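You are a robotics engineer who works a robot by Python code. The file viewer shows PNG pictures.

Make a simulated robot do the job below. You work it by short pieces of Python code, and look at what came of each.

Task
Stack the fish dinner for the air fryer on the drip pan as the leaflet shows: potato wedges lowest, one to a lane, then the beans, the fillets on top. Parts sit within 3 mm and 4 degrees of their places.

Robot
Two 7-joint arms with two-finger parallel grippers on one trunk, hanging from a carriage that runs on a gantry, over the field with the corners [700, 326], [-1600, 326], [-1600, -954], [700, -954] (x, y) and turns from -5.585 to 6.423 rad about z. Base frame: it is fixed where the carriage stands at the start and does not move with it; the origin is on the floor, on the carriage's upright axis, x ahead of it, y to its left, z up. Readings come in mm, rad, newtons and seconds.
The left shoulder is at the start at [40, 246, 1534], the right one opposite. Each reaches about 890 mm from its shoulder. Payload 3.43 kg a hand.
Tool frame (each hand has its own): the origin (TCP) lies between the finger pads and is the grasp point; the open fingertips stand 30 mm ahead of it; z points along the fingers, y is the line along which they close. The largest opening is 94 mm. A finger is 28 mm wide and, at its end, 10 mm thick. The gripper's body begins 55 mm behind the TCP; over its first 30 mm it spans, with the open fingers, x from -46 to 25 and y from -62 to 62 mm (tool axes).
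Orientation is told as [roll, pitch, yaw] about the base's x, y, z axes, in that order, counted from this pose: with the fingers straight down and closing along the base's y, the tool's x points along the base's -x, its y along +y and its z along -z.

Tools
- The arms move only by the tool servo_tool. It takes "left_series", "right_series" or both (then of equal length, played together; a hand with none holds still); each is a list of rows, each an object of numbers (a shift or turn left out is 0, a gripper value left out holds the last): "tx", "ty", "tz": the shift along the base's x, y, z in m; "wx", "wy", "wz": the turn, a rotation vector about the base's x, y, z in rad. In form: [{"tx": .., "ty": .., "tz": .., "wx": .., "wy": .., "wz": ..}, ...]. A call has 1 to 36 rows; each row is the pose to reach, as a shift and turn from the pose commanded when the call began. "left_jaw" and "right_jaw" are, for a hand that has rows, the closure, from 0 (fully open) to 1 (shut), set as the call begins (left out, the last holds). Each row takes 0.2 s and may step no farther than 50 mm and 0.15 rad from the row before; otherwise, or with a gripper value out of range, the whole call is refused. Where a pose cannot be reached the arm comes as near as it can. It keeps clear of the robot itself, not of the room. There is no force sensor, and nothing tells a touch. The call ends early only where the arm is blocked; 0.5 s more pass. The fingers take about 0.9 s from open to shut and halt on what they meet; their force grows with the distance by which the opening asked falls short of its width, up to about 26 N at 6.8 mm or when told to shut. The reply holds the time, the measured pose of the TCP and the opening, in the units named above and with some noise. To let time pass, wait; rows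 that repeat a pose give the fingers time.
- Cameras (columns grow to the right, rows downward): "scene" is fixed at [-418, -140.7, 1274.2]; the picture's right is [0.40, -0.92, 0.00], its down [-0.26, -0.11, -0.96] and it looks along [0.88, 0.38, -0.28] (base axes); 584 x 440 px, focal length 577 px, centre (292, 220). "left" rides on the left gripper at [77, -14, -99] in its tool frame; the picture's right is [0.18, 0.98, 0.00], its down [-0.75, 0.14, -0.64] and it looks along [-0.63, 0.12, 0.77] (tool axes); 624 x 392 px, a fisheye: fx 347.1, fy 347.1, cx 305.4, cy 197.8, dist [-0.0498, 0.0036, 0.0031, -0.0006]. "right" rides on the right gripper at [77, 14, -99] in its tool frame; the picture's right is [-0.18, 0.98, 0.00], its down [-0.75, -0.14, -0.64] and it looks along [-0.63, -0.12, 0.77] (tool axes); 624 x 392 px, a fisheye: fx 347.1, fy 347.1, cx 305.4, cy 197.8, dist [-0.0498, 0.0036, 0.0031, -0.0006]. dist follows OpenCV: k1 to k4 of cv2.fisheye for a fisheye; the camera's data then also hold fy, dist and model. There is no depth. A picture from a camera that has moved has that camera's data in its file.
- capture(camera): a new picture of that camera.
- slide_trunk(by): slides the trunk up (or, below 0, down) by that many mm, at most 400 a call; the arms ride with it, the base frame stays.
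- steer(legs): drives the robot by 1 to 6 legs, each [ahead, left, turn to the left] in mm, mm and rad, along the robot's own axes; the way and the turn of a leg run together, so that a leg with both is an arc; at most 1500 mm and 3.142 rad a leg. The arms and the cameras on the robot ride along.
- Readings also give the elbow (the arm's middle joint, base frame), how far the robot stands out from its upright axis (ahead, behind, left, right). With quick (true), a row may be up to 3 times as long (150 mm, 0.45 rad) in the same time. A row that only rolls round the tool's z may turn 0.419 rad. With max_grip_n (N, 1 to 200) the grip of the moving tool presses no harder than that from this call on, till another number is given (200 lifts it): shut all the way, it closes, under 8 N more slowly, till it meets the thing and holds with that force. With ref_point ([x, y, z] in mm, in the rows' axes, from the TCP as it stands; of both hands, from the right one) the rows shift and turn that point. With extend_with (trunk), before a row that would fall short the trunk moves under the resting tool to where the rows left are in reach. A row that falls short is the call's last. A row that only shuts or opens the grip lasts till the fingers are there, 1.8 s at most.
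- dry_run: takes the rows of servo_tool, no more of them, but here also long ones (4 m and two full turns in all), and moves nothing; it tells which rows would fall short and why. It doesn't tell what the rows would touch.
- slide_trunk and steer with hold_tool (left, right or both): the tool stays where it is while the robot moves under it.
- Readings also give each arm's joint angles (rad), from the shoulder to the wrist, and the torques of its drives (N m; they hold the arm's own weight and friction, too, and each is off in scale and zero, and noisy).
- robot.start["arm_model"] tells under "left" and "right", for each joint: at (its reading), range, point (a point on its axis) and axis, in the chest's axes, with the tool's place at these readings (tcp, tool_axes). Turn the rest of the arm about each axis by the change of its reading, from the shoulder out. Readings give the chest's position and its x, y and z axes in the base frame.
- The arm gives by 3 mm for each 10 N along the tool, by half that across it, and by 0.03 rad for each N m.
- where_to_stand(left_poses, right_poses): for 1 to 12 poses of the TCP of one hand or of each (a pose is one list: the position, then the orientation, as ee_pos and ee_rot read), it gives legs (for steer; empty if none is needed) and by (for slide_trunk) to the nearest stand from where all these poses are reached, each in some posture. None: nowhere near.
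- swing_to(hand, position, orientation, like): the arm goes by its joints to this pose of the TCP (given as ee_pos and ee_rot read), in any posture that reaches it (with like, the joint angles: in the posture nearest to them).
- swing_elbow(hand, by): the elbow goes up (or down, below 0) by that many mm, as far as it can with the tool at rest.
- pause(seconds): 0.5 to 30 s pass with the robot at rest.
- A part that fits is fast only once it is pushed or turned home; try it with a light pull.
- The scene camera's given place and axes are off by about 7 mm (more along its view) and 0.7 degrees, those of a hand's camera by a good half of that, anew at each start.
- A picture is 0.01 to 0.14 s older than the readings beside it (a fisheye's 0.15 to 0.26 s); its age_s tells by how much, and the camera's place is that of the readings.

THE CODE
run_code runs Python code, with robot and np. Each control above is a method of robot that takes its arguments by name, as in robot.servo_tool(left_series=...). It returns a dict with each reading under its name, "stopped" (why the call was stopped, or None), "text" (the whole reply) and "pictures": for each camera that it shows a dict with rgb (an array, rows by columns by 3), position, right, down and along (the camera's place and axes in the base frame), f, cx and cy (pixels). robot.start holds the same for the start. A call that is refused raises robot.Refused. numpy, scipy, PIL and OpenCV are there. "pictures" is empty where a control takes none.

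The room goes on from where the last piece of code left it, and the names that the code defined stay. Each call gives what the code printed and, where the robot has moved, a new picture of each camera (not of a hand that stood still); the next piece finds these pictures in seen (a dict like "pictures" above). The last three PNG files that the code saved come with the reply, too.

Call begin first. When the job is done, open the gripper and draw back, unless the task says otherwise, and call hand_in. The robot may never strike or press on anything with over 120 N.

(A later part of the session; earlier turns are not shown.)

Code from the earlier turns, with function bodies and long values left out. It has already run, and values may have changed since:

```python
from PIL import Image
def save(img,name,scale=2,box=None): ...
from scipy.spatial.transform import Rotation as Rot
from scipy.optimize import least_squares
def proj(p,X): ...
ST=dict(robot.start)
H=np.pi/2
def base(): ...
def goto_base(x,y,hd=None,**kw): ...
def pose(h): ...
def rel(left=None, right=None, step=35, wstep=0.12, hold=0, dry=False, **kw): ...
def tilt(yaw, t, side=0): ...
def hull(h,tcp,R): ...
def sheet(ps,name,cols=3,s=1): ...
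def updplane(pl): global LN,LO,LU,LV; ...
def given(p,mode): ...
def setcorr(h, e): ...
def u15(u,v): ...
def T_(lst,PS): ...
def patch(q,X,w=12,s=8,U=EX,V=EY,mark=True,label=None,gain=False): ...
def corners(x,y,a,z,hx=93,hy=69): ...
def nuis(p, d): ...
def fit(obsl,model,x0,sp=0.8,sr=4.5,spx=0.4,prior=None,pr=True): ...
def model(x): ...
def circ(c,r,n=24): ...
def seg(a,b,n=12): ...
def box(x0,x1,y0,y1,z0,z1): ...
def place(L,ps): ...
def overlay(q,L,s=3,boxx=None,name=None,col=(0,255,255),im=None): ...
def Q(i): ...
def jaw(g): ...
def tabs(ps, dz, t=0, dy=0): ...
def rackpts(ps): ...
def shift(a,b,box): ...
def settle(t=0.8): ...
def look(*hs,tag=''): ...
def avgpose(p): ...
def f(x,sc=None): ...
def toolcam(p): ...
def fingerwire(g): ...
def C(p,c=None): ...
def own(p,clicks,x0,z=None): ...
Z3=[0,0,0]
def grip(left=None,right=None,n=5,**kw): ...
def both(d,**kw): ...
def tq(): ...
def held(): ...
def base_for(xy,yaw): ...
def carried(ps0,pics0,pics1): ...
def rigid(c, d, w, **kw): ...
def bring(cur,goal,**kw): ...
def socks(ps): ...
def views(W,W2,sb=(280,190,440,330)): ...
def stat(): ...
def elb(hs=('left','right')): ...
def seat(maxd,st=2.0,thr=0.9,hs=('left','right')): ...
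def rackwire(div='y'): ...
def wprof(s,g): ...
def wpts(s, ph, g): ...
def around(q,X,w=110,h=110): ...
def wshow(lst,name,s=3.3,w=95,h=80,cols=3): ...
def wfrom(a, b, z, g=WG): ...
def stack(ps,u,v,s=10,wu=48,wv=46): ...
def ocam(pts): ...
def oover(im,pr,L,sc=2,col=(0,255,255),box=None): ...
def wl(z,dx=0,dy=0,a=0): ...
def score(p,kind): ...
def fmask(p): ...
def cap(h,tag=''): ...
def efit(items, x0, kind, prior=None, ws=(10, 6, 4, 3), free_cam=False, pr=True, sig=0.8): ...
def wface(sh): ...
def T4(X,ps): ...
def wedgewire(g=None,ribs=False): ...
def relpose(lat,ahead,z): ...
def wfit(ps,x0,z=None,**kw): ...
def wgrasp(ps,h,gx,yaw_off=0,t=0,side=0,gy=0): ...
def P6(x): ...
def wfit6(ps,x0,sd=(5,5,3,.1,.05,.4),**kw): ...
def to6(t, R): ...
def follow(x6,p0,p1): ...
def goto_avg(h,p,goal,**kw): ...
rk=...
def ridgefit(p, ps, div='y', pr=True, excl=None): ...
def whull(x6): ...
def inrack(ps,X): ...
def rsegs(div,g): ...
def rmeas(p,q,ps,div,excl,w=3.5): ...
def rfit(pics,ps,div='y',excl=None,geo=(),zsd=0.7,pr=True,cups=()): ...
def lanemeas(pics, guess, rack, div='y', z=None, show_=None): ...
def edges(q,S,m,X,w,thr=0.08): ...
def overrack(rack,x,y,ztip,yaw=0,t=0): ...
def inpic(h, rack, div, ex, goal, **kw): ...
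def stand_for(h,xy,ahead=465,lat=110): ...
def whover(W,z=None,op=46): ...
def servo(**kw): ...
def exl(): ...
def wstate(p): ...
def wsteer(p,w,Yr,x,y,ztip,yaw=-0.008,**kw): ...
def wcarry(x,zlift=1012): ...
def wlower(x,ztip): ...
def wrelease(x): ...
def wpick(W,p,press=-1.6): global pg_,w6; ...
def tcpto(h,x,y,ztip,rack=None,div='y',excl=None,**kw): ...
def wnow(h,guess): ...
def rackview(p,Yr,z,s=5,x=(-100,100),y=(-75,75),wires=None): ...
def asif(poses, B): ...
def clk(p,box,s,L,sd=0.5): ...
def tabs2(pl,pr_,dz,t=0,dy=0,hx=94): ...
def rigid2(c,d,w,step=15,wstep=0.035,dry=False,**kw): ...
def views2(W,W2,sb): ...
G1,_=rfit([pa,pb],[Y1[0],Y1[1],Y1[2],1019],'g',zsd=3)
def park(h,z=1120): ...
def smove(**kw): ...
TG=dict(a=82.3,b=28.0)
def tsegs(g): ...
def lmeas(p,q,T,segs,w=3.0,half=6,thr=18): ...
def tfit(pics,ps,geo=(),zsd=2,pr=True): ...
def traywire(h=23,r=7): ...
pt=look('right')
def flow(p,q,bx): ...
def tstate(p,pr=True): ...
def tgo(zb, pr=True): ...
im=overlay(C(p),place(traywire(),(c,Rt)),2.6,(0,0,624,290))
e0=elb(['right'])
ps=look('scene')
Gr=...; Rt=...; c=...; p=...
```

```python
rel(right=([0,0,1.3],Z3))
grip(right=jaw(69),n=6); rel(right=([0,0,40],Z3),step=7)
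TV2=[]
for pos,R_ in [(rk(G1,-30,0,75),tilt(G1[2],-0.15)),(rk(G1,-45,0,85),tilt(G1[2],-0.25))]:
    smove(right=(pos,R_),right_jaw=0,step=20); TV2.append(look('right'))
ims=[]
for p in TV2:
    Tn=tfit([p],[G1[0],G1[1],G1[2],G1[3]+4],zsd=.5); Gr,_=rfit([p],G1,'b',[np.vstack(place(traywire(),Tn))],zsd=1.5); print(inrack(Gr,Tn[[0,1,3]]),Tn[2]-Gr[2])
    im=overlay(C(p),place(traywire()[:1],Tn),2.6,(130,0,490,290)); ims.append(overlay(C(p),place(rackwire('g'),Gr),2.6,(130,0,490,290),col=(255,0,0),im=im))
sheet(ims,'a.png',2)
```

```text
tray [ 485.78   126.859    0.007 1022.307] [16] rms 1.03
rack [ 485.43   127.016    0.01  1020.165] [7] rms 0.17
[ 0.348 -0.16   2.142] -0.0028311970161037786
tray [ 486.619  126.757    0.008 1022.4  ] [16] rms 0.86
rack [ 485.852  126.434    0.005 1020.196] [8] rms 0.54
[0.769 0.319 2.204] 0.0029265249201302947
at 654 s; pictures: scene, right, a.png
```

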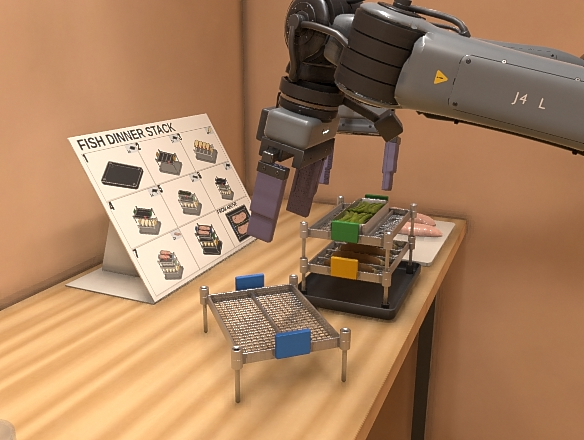

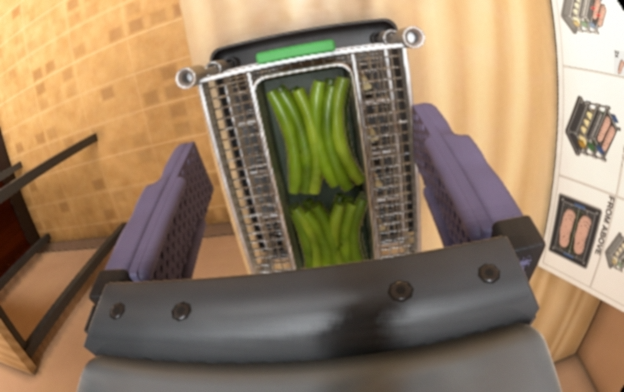

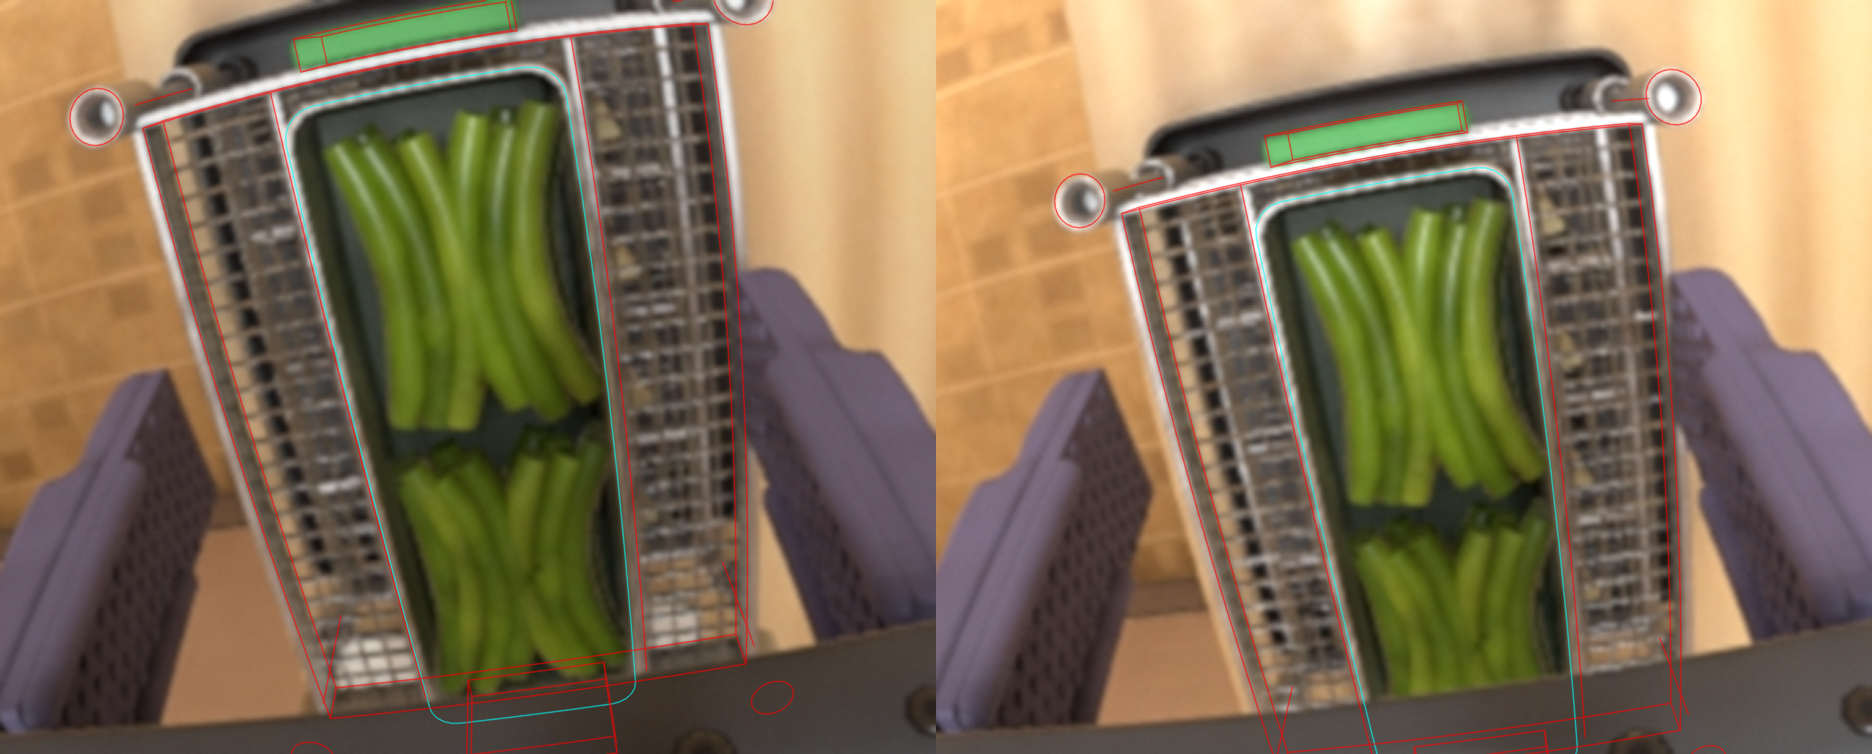

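```python
smove(right=(rk(G1,20,5,95),tilt(G1[2],0)))
smove(right=(rk(G1,60,25,95),tilt(H,0)))
goto_base(G1[0],G1[1]-585,H+G1[2])
G1=np.array([486.2,126.8,0.011,1019.0])
print(pose('right')[0],pose('left')[0])
smove(**tabs2(G1,G1,115,0),left_jaw=jaw(36),right_jaw=jaw(36))
print(ST['left_joint angles'],ST['right_joint angles'])
smove(**tabs2(G1,G1,70,0,dy=-25))
pa,pb=look('left','right'); ims=[]
for p in (pa,pb):
    Tn=tfit([p],[G1[0],G1[1],G1[2],G1[3]+3.3],zsd=1); Gr,_=rfit([p],G1,'b',[np.vstack(place(traywire(),Tn))],zsd=1); print(inrack(Gr,Tn[[0,1,3]]),Tn[2]-Gr[2])
    bx_=(0,0,400,260) if p is pa else (224,0,624,260)
    im=overlay(C(p),place(traywire()[:1],Tn),2.3,bx_); ims.append(overlay(C(p),place(rackwire('g'),Gr),2.3,bx_,col=(255,0,0),im=im))
sheet(ims,'a.png',2)
```

```text
[ 660.8  117.  1113.1] [ 264.8   78.8 1118.5]
[0.56, -0.183, -0.122, 1.23, -0.349, -1.826, 0.545] [0.545, -0.148, -0.187, 1.262, -0.108, -1.826, 0.344]
tray [ 484.554  129.182    0.009 1022.335] [19] rms 0.25
rack [ 485.967  128.051    0.012 1018.351] [12] rms 0.1
[-1.4    1.147  3.984] -0.002870833179783235
tray [ 484.327  128.54     0.013 1022.655] [22] rms 0.51
rack [ 486.023  126.984    0.011 1019.833] [11] rms 0.2
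[-1.679  1.575  2.823] 0.0020989146955670245
at 665 s; pictures: scene, right, left, a.png
```

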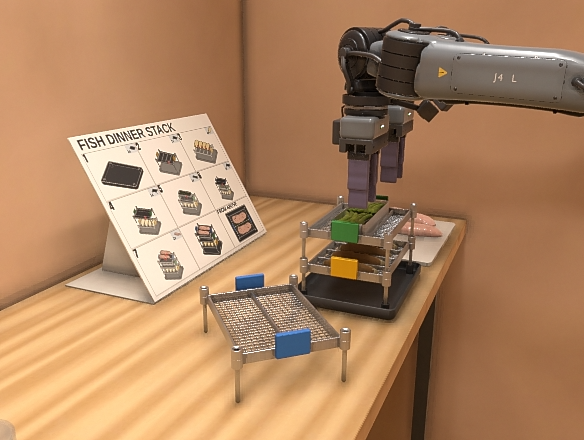

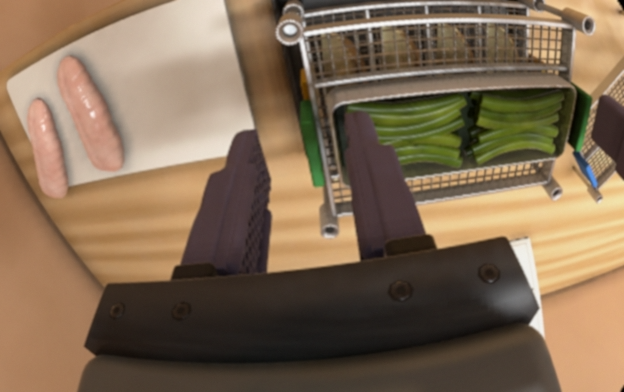

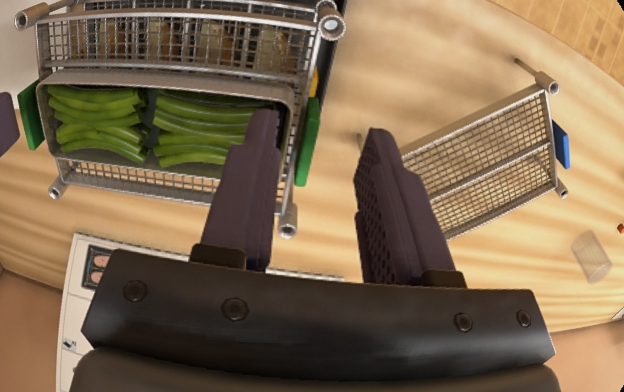

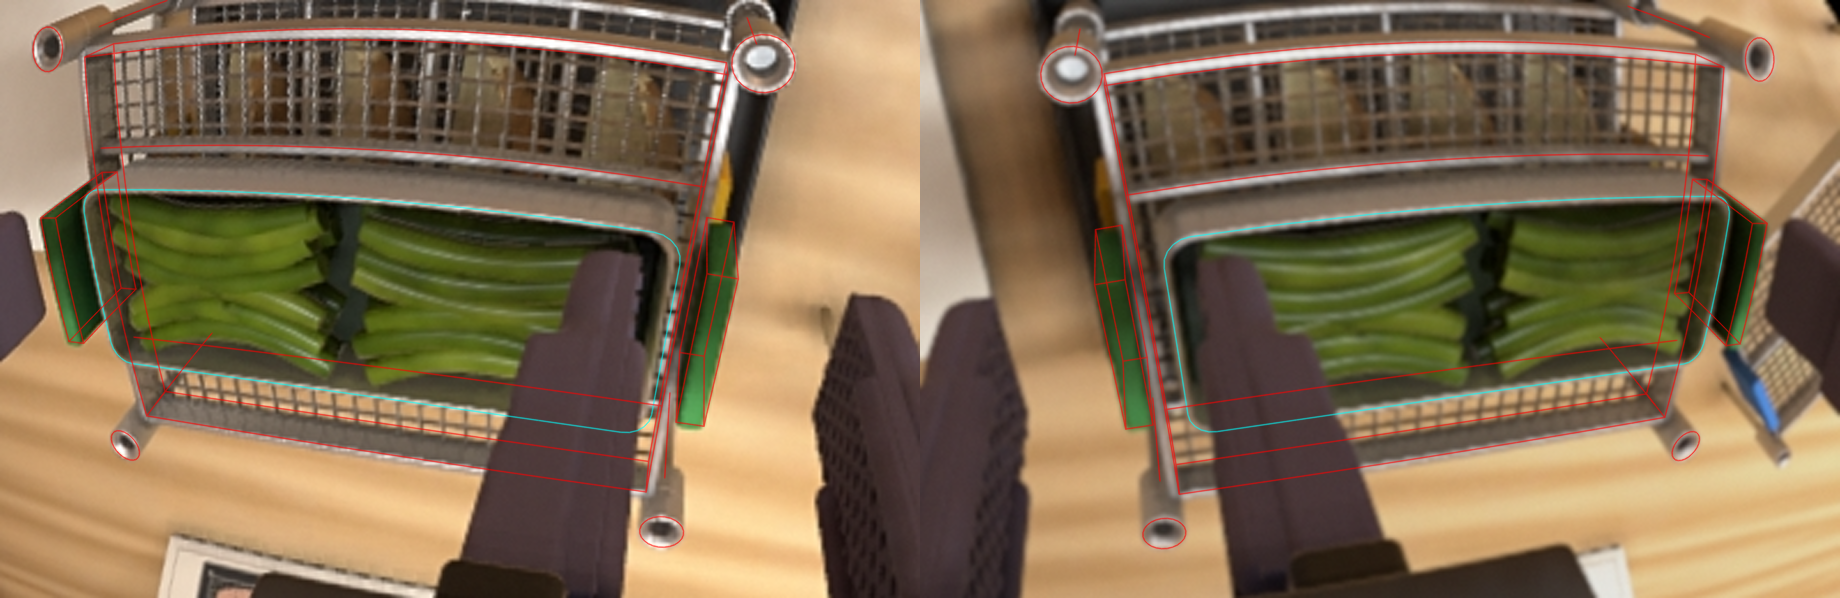

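```python
TV3=TV2+[pa,pb]; ims=[]; GR=[]
for p in TV3:
    Gr,_=rfit([p],G1,'b',[np.vstack(place(traywire(),[G1[0],G1[1],G1[2],G1[3]+4]))],zsd=1,pr=False); GR.append(Gr)
    ims.append(rackview(p,Gr,4.5,4.6,y=(-45,45),wires=[traywire()[0]]+box(90.5,97.5,-21,21,0,0)[:1]))
sheet(ims,'a.png',2)
def f(x):
    r=[]
    for p,Gr,m in zip(TV3,GR,M):
        g=dict(a=x[4],b=x[5]); S=np.array([s[0] for s in tsegs(g)]); X=T4(T4(S[[a[0] for a in m]],x[:4]),Gr)
        r.append(np.sum((proj(C(p),X)-[a[1] for a in m])*[a[2] for a in m],1)/.5)
    r=np.concatenate(r); return np.sign(r)*np.sqrt(np.log1p(r**2))
M=[lmeas(p,C(p),lambda X:T4(T4(X,[0,0,0,4.5]),Gr),tsegs(TG),thr=12) for p,Gr in zip(TV3,GR)]
s=least_squares(f,[0,0,0,4.5,83,28.5],x_scale='jac'); print(s.x,[[a[0] for a in m if a[0]>=24] for m in M],np.sqrt(np.mean(s.fun**2)))
```

```text
[-0.716  0.689  0.     4.557 81.913 28.527] [[24, 26, 28], [24, 26, 28], [25, 27, 29], [24, 25, 26, 28]] 0.6964531270626796
at 665 s; pictures: a.png
```

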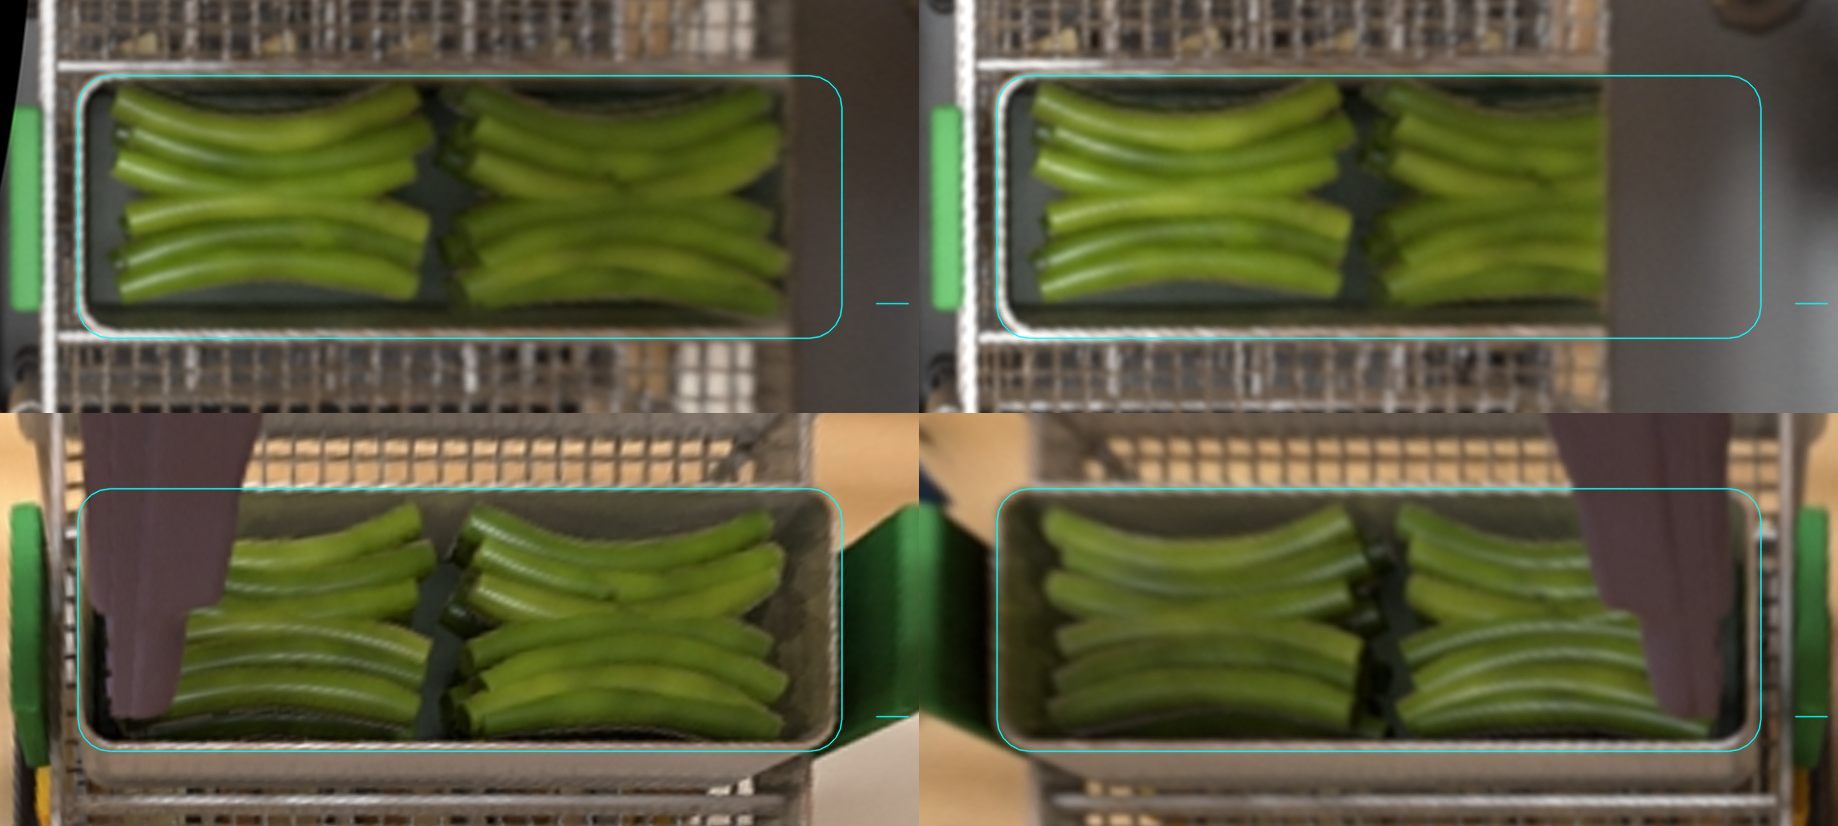

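```python
smove(**tabs2(G1,G1,100,0))
B0=np.array([213,165,np.radians(43),953.5])
goto_base(*base_for(B0[:2],B0[2]))
print(base(),pose('left')[0],pose('right')[0])
smove(**tabs2(B0,B0,105,0,dy=-25))
pa,pb=look('left','right')
a=overlay(C(pa),place(rackwire('b'),B0),2.4,(0,0,400,260)); b=overlay(C(pb),place(rackwire('b'),B0),2.4,(224,0,624,260)); Image.fromarray(np.hstack([a,b])).save('a.png')
```

```text
(np.float64(603.7), np.float64(-267.7), np.float64(2.3132596064758526), np.float64(1533.9)) [ 143.6  102.8 1116.9] [ 282.9  229.5 1120.2]
at 670 s; pictures: scene, right, left, a.png
```

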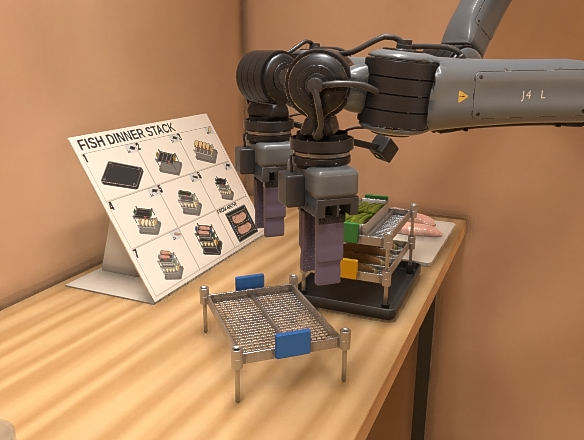

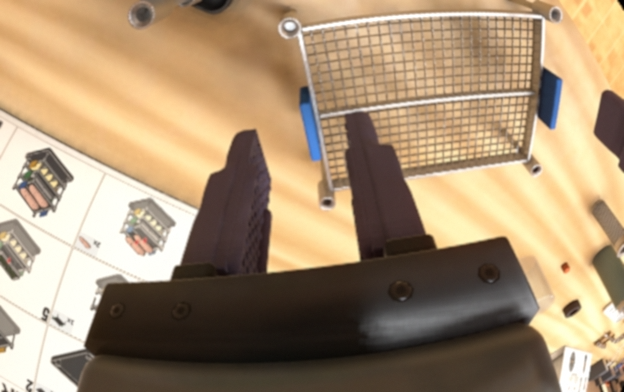

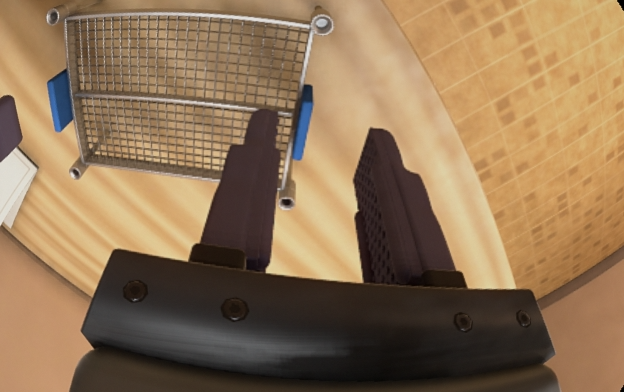

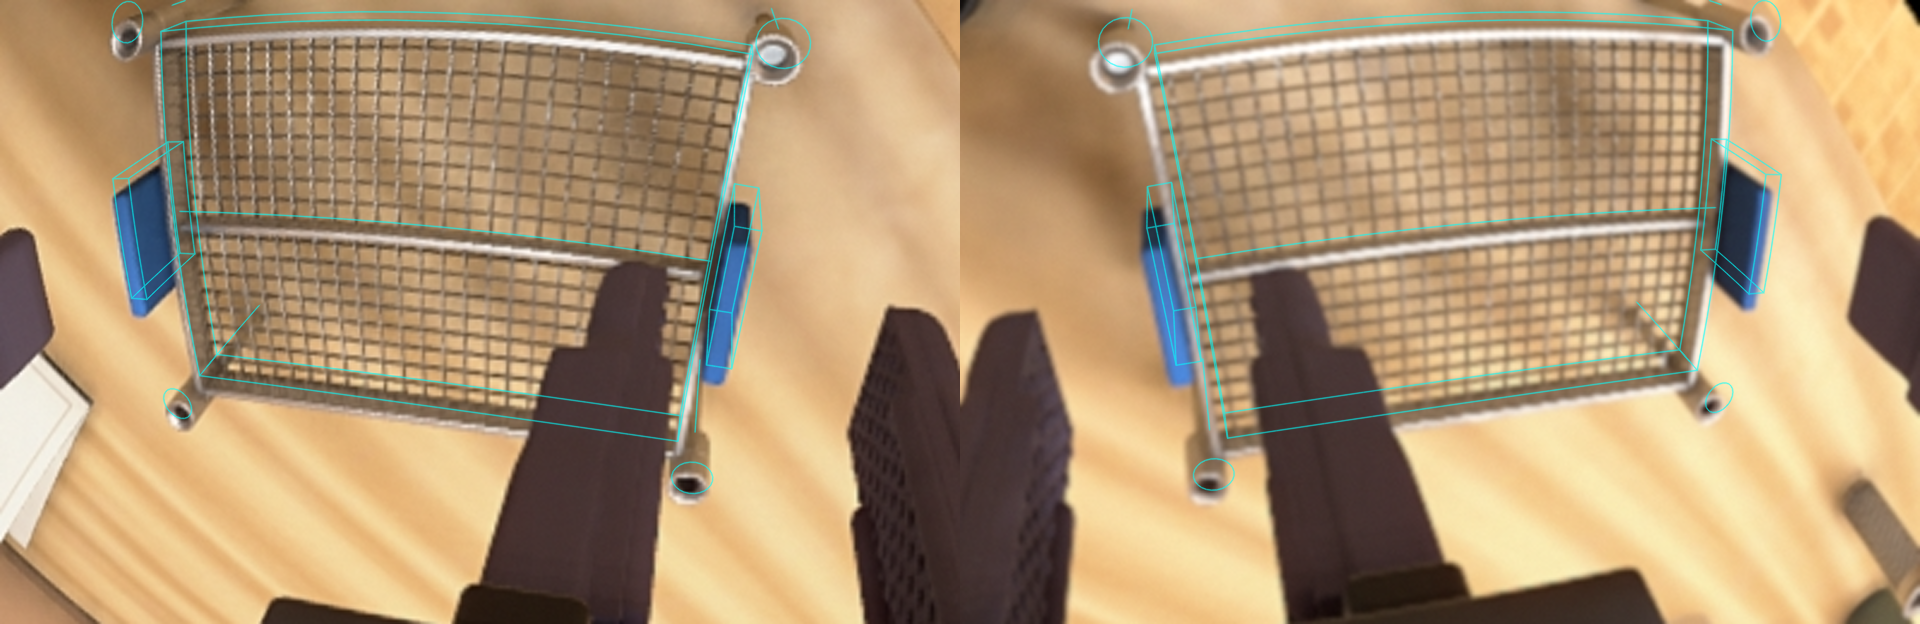

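```python
o=clk(pa,(0,0),2.4,[('cNR',127,40),('cNL',773,58),('cFR',180,412),('cFL',689,485)])+clk(pb,(224,0),2.4,[('cNR',1118-960,67),('cNL',1757-960,34),('cFR',1209-960,486),('cFL',1711-960,406)])
B0,_=fit(o,rackpts,B0,sp=.6,sr=1.5)
B0,_=rfit([pa,pb],B0,'b',zsd=1)
smove(**tabs2(B0,B0,44),step=15)
pa,pb=look('left','right')
Ba,_=rfit([pa],B0,'b'); Bb,_=rfit([pb],B0,'b')
print(inrack(Ba,avgpose(pa)[0]),inrack(Bb,avgpose(pb)[0]))
hl=hull('right',*tabs2(B0,B0,23.5)['right']); print(hl[hl[:,2]<1060][:,0].max(),hl[:,0].max())
a=overlay(C(pa),place(rackwire('b'),Ba),2,(0,0,480,280)); b=overlay(C(pb),place(rackwire('b'),Bb),2,(144,0,624,280)); Image.fromarray(np.hstack([a,b])).save('a.png')
print(ST['left_joint angles'],ST['right_joint angles'])
```

```text
x [210.6333, 170.108, 0.7572, 952.1287] 
sd [0.473 0.473 0.002 0.541] rms 0.6260305773206617 max 1.089757052724849
rack [210.48  170.49    0.756 952.916] [16, 22] rms 0.37
rack [210.712 170.244   0.756 953.027] [8] rms 0.22
rack [211.506 170.509   0.754 954.051] [15] rms 0.46
[-92.798   1.833  43.657] [94.325  0.155 43.343]
359.38735974404483 359.38735974404483
[0.614, -0.122, -0.257, 0.78, -0.257, -1.398, 0.543] [0.586, -0.131, -0.216, 0.824, -0.093, -1.422, 0.325]
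at 672 s; pictures: scene, right, left, a.png
```

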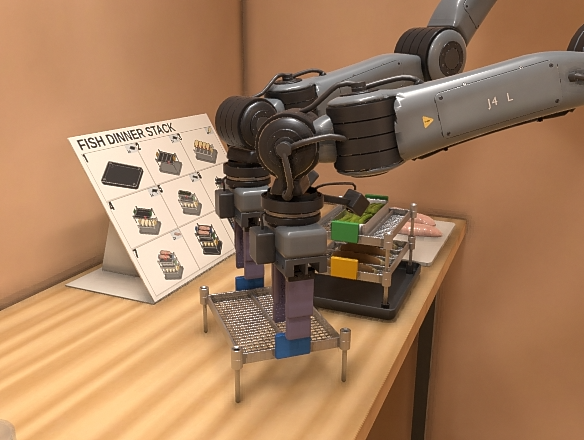

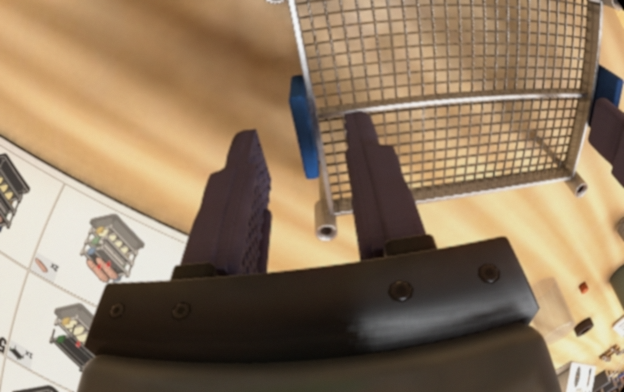

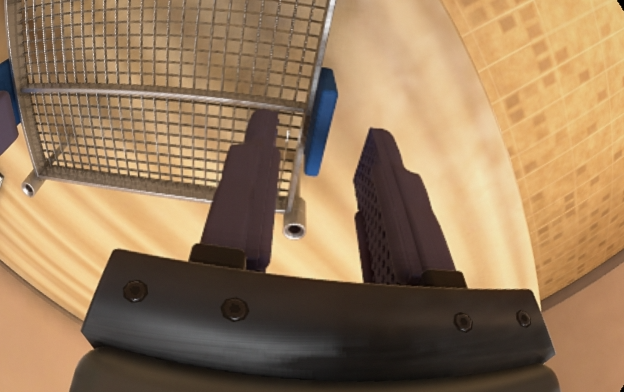

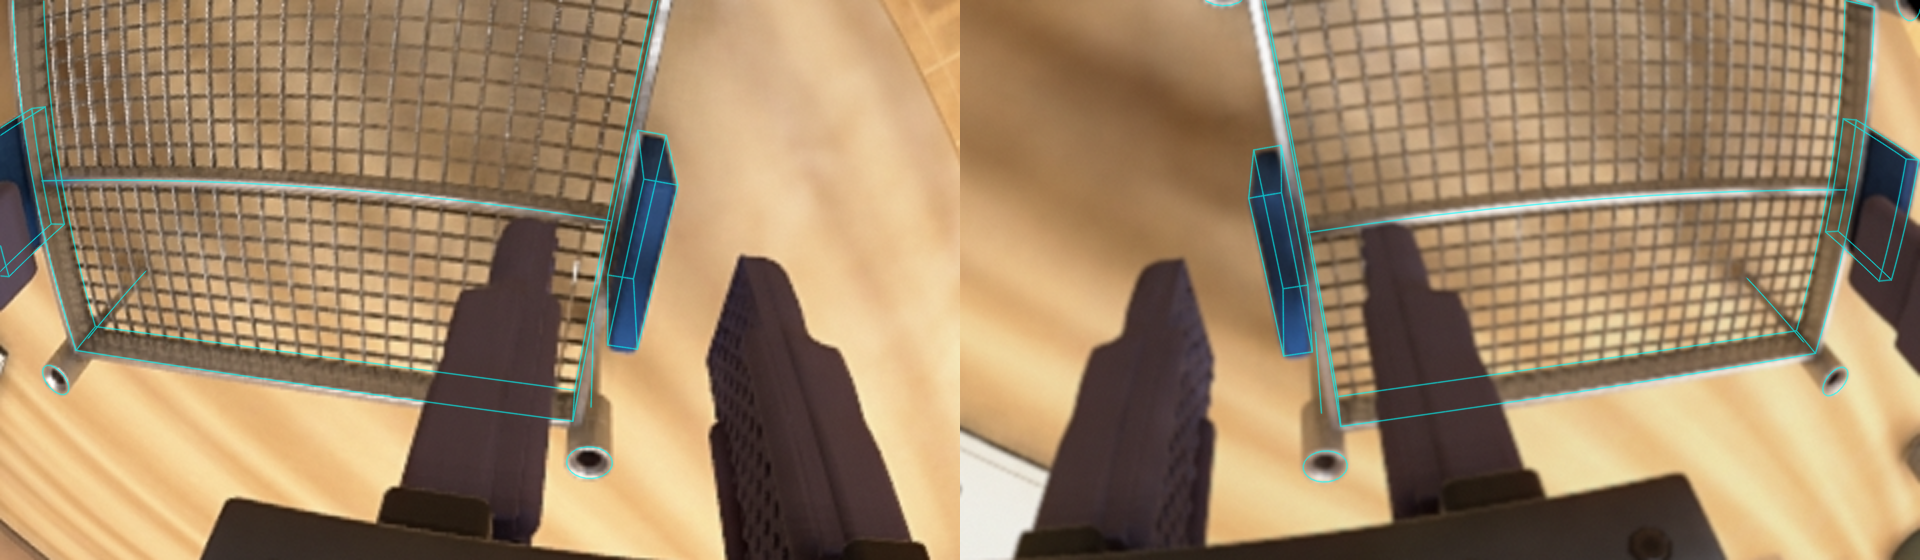

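```python
Ba[3]=Bb[3]=953.4
smove(**tabs2(Ba,Bb,23.5),step=7)
pa,pb=look('left','right')
Ba,_=rfit([pa],Ba,'b'); Bb,_=rfit([pb],Bb,'b')
la,lb=inrack(Ba,avgpose(pa)[0]),inrack(Bb,avgpose(pb)[0]); print(la,lb); stat()
assert abs(la[0]+94)<2 and abs(lb[0]-94)<2
grip(1,1,max_grip_n=22)
pg=look('left','right'); print([p['gap'] for p in pg]); stat()
Bg,_=rfit(pg,(Ba+Bb)/2,'b')
both([0,0,15],step=5)
pa,pb=look('left','right'); print([p['gap'] for p in (pa,pb)]); stat()
cur=carried(Bg,pg,[pa,pb]); print(cur[0])
rfit([pa,pb],[cur[0][0],cur[0][1],Bg[2],cur[0][2]],'b',zsd=3)
a=overlay(C(pa),place(rackwire('b'),cur),2,(0,0,480,280)); b=overlay(C(pb),place(rackwire('b'),cur),2,(144,0,624,280)); Image.fromarray(np.hstack([a,b])).save('a.png')
```

```text
rack [210.52  169.409   0.754 953.1  ] [8] rms 0.38
rack [211.127 170.904   0.754 953.921] [12] rms 0.41
[-93.308   1.141  22.646] [94.063  1.02  22.842]
[141.1, 107.2, 975.6] [-0.003, 0.003, 2.323] [279.3, 235.6, 976.9] [0.003, 0.002, 2.326] | [23.29  5.63  0.1 ] [16.01  9.32 -0.11]
[6.6, 6.5]
[140.8, 106.9, 975.6] [-0.001, 0.001, 2.323] [279.9, 234.6, 976.7] [0.001, 0.002, 2.321] | [23.76  5.77  0.14] [15.18  8.9  -0.29]
rack [211.123 169.214   0.751 953.462] [12, 13] rms 0.56
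[6.6, 6.5]
[141.8, 104.5, 990.1] [-0.001, 0.001, 2.325] [279.2, 236.0, 991.8] [-0.001, 0.001, 2.325] | [23.89  6.15  0.16] [15.95  9.95  0.07]
[211.197 169.513 968.043]
rack [210.56  169.383   0.754 967.412] [11, 14] rms 0.57
at 679 s; pictures: scene, right, left, a.png
```

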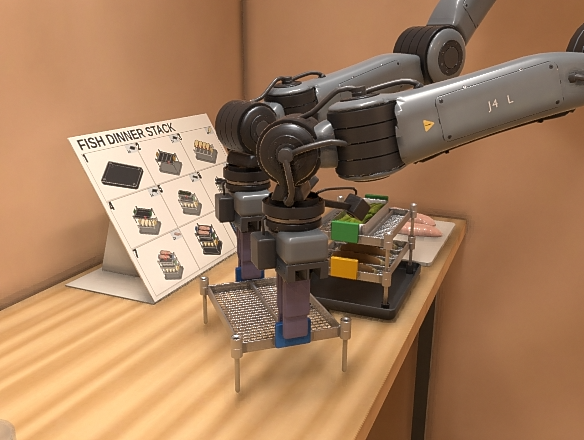

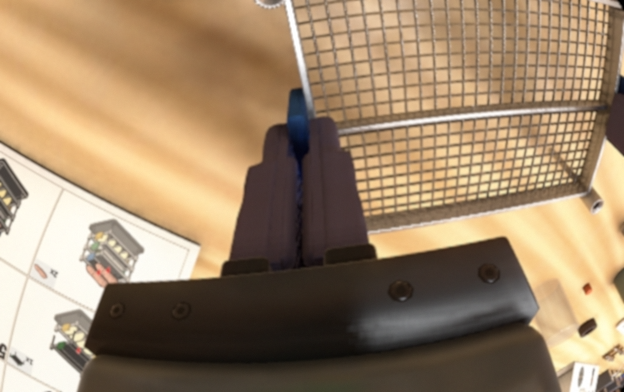

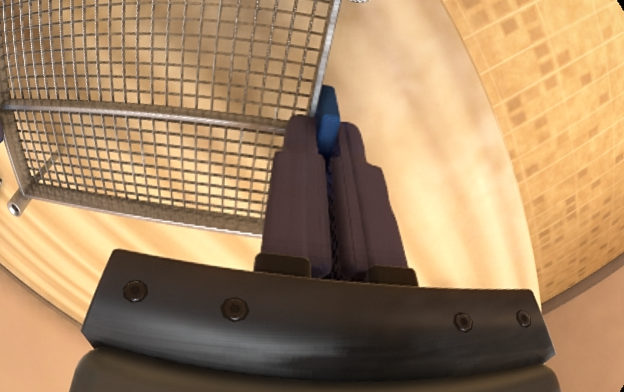

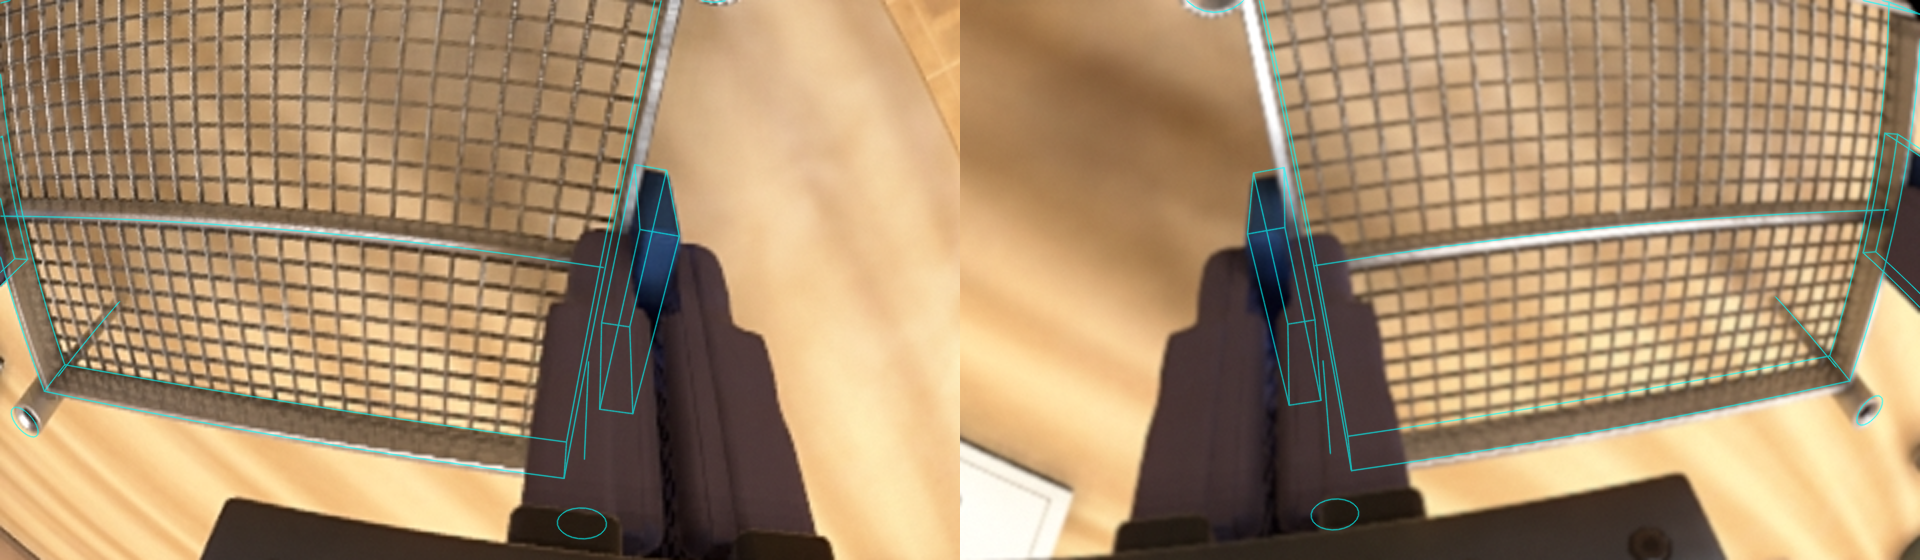

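```python
Bg=Bg+[-0.3,0,0,-0.3]
dz=1136-held()[0][2]
t=both([0,0,dz],dry=True)['text']; print(t); assert 'every row' in t
both([0,0,dz],step=12)
pa,pb=look('left','right'); cur=carried(Bg,pg,[pa,pb]); print(cur[0],Rot.from_matrix(cur[1]).as_rotvec(),ST['left_joint angles'],ST['right_joint angles'])
assert cur[0][2]-70.5>1039
m,a,d=held(); B=base_for(G1[:2],G1[2]+a-Rot.from_matrix(cur[1]).as_rotvec()[2]); print(B)
goto_base(*B)
pa,pb,ps=look('left','right','scene'); cur=carried(Bg,pg,[pa,pb]); print(cur[0],Rot.from_matrix(cur[1]).as_rotvec(),G1)
a=overlay(C(pa),place(rackwire('b'),cur),2,(0,0,480,280)); a=overlay(C(pa),place(rackwire('g'),G1),2,(0,0,480,280),col=(255,0,0),im=a)
b=overlay(C(pb),place(rackwire('b'),cur),2,(144,0,624,280)); b=overlay(C(pb),place(rackwire('g'),G1),2,(144,0,624,280),col=(255,0,0),im=b); Image.fromarray(np.hstack([a,b])).save('a.png')
```

```text
every row is in reach
[ 210.981  169.765 1112.959] [ 0.001 -0.002  0.755] [0.569, -0.18, -0.134, 1.218, -0.305, -1.819, 0.52] [0.562, -0.147, -0.187, 1.241, -0.096, -1.824, 0.319]
(np.float64(478.96433546191986), np.float64(-461.65556132871444), np.float64(1.5699578311503797))
[ 485.011  126.558 1112.547] [ 0.    -0.001  0.012] [ 486.2    126.8      0.011 1019.   ]
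at 686 s; pictures: scene, right, left, a.png
```

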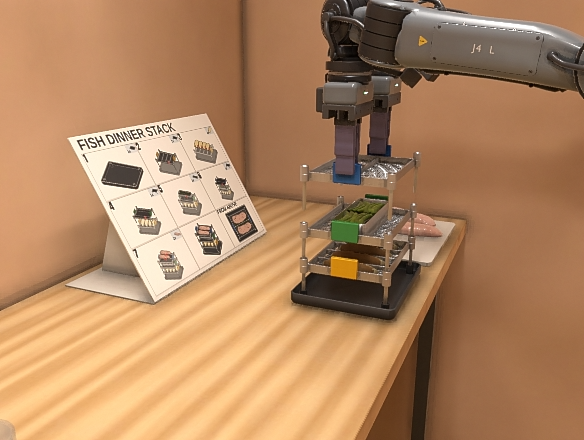

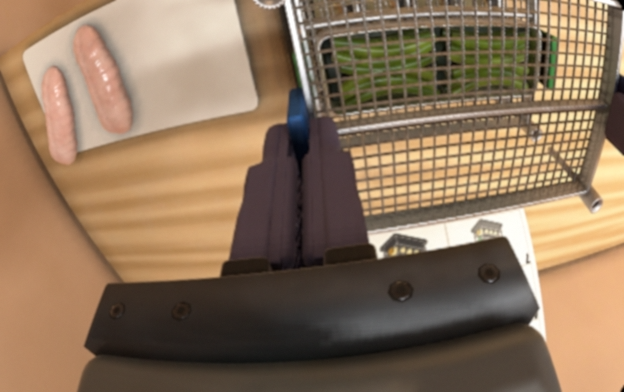

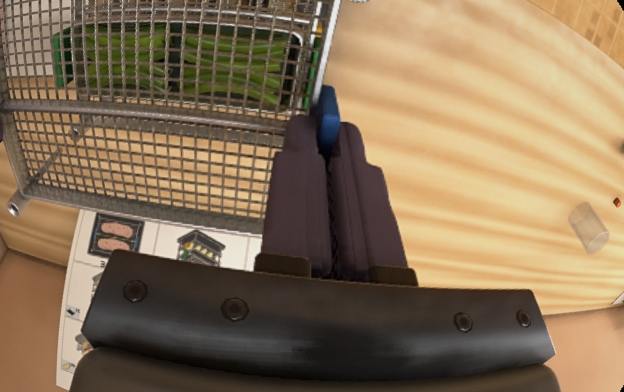

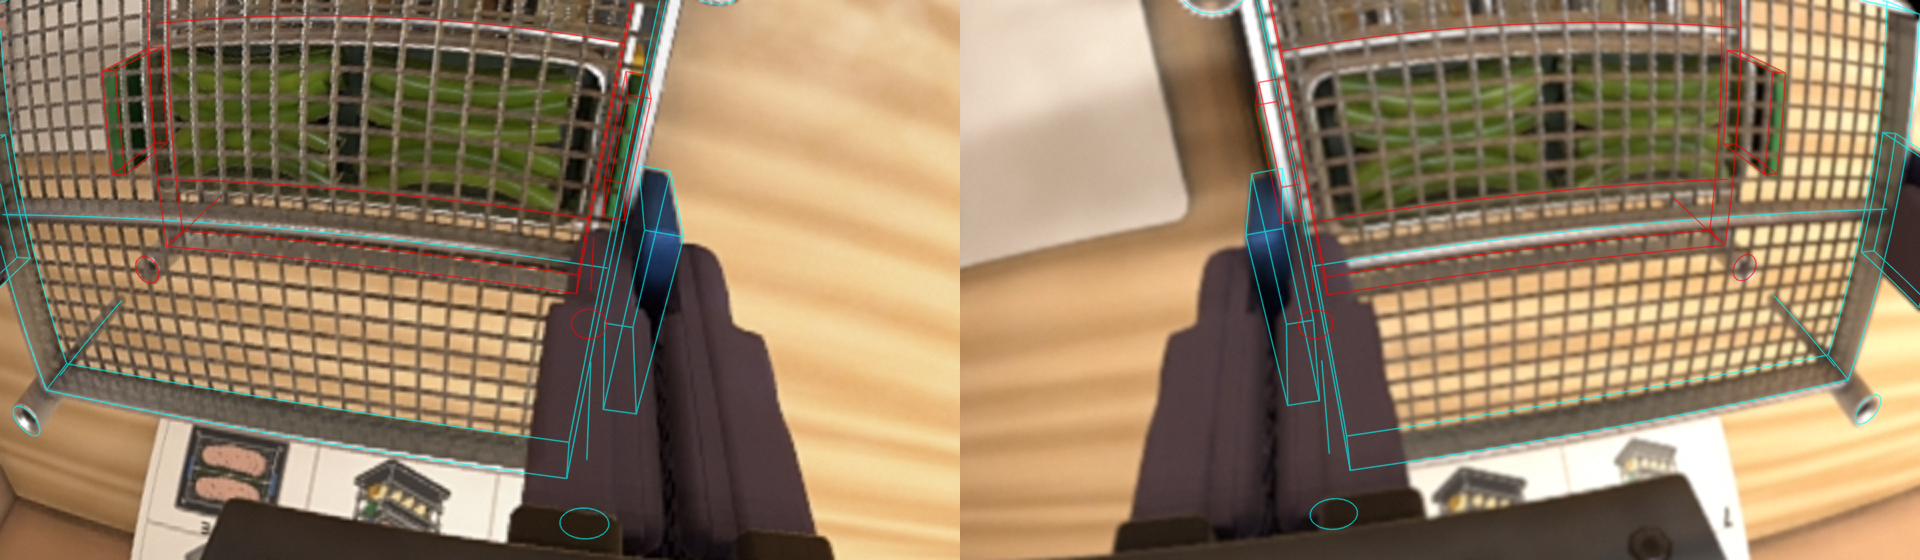

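```python
for it in range(2):
    bring(cur,[G1[0],G1[1],G1[2],1095.5],step=6)
    pa,pb,ps=look('left','right','scene'); cur=carried(Bg,pg,[pa,pb]); print(cur[0],Rot.from_matrix(cur[1]).as_rotvec())
views2(place(rackwire('b'),cur),socks(G1),(290,150,430,260)); stat()
```

```text
bring [  1.189   0.242 -17.047] [-0.407  0.718 -1.245]
[ 486.843  126.741 1095.549] [ 0.    -0.001  0.013]
bring [-0.643  0.059 -0.049] [-0.443  0.595 -2.264]
[ 484.994  126.335 1095.479] [ 0.001 -0.001  0.008]
[391.9, 127.2, 1118.2] [-0.003, 0.002, 1.581] [580.2, 127.7, 1118.7] [0.001, -0.001, 1.577] | [23.8   6.17 -0.01] [15.62 10.74 -0.44]
at 689 s; pictures: scene, right, left, a.png, b.png, c.png
```

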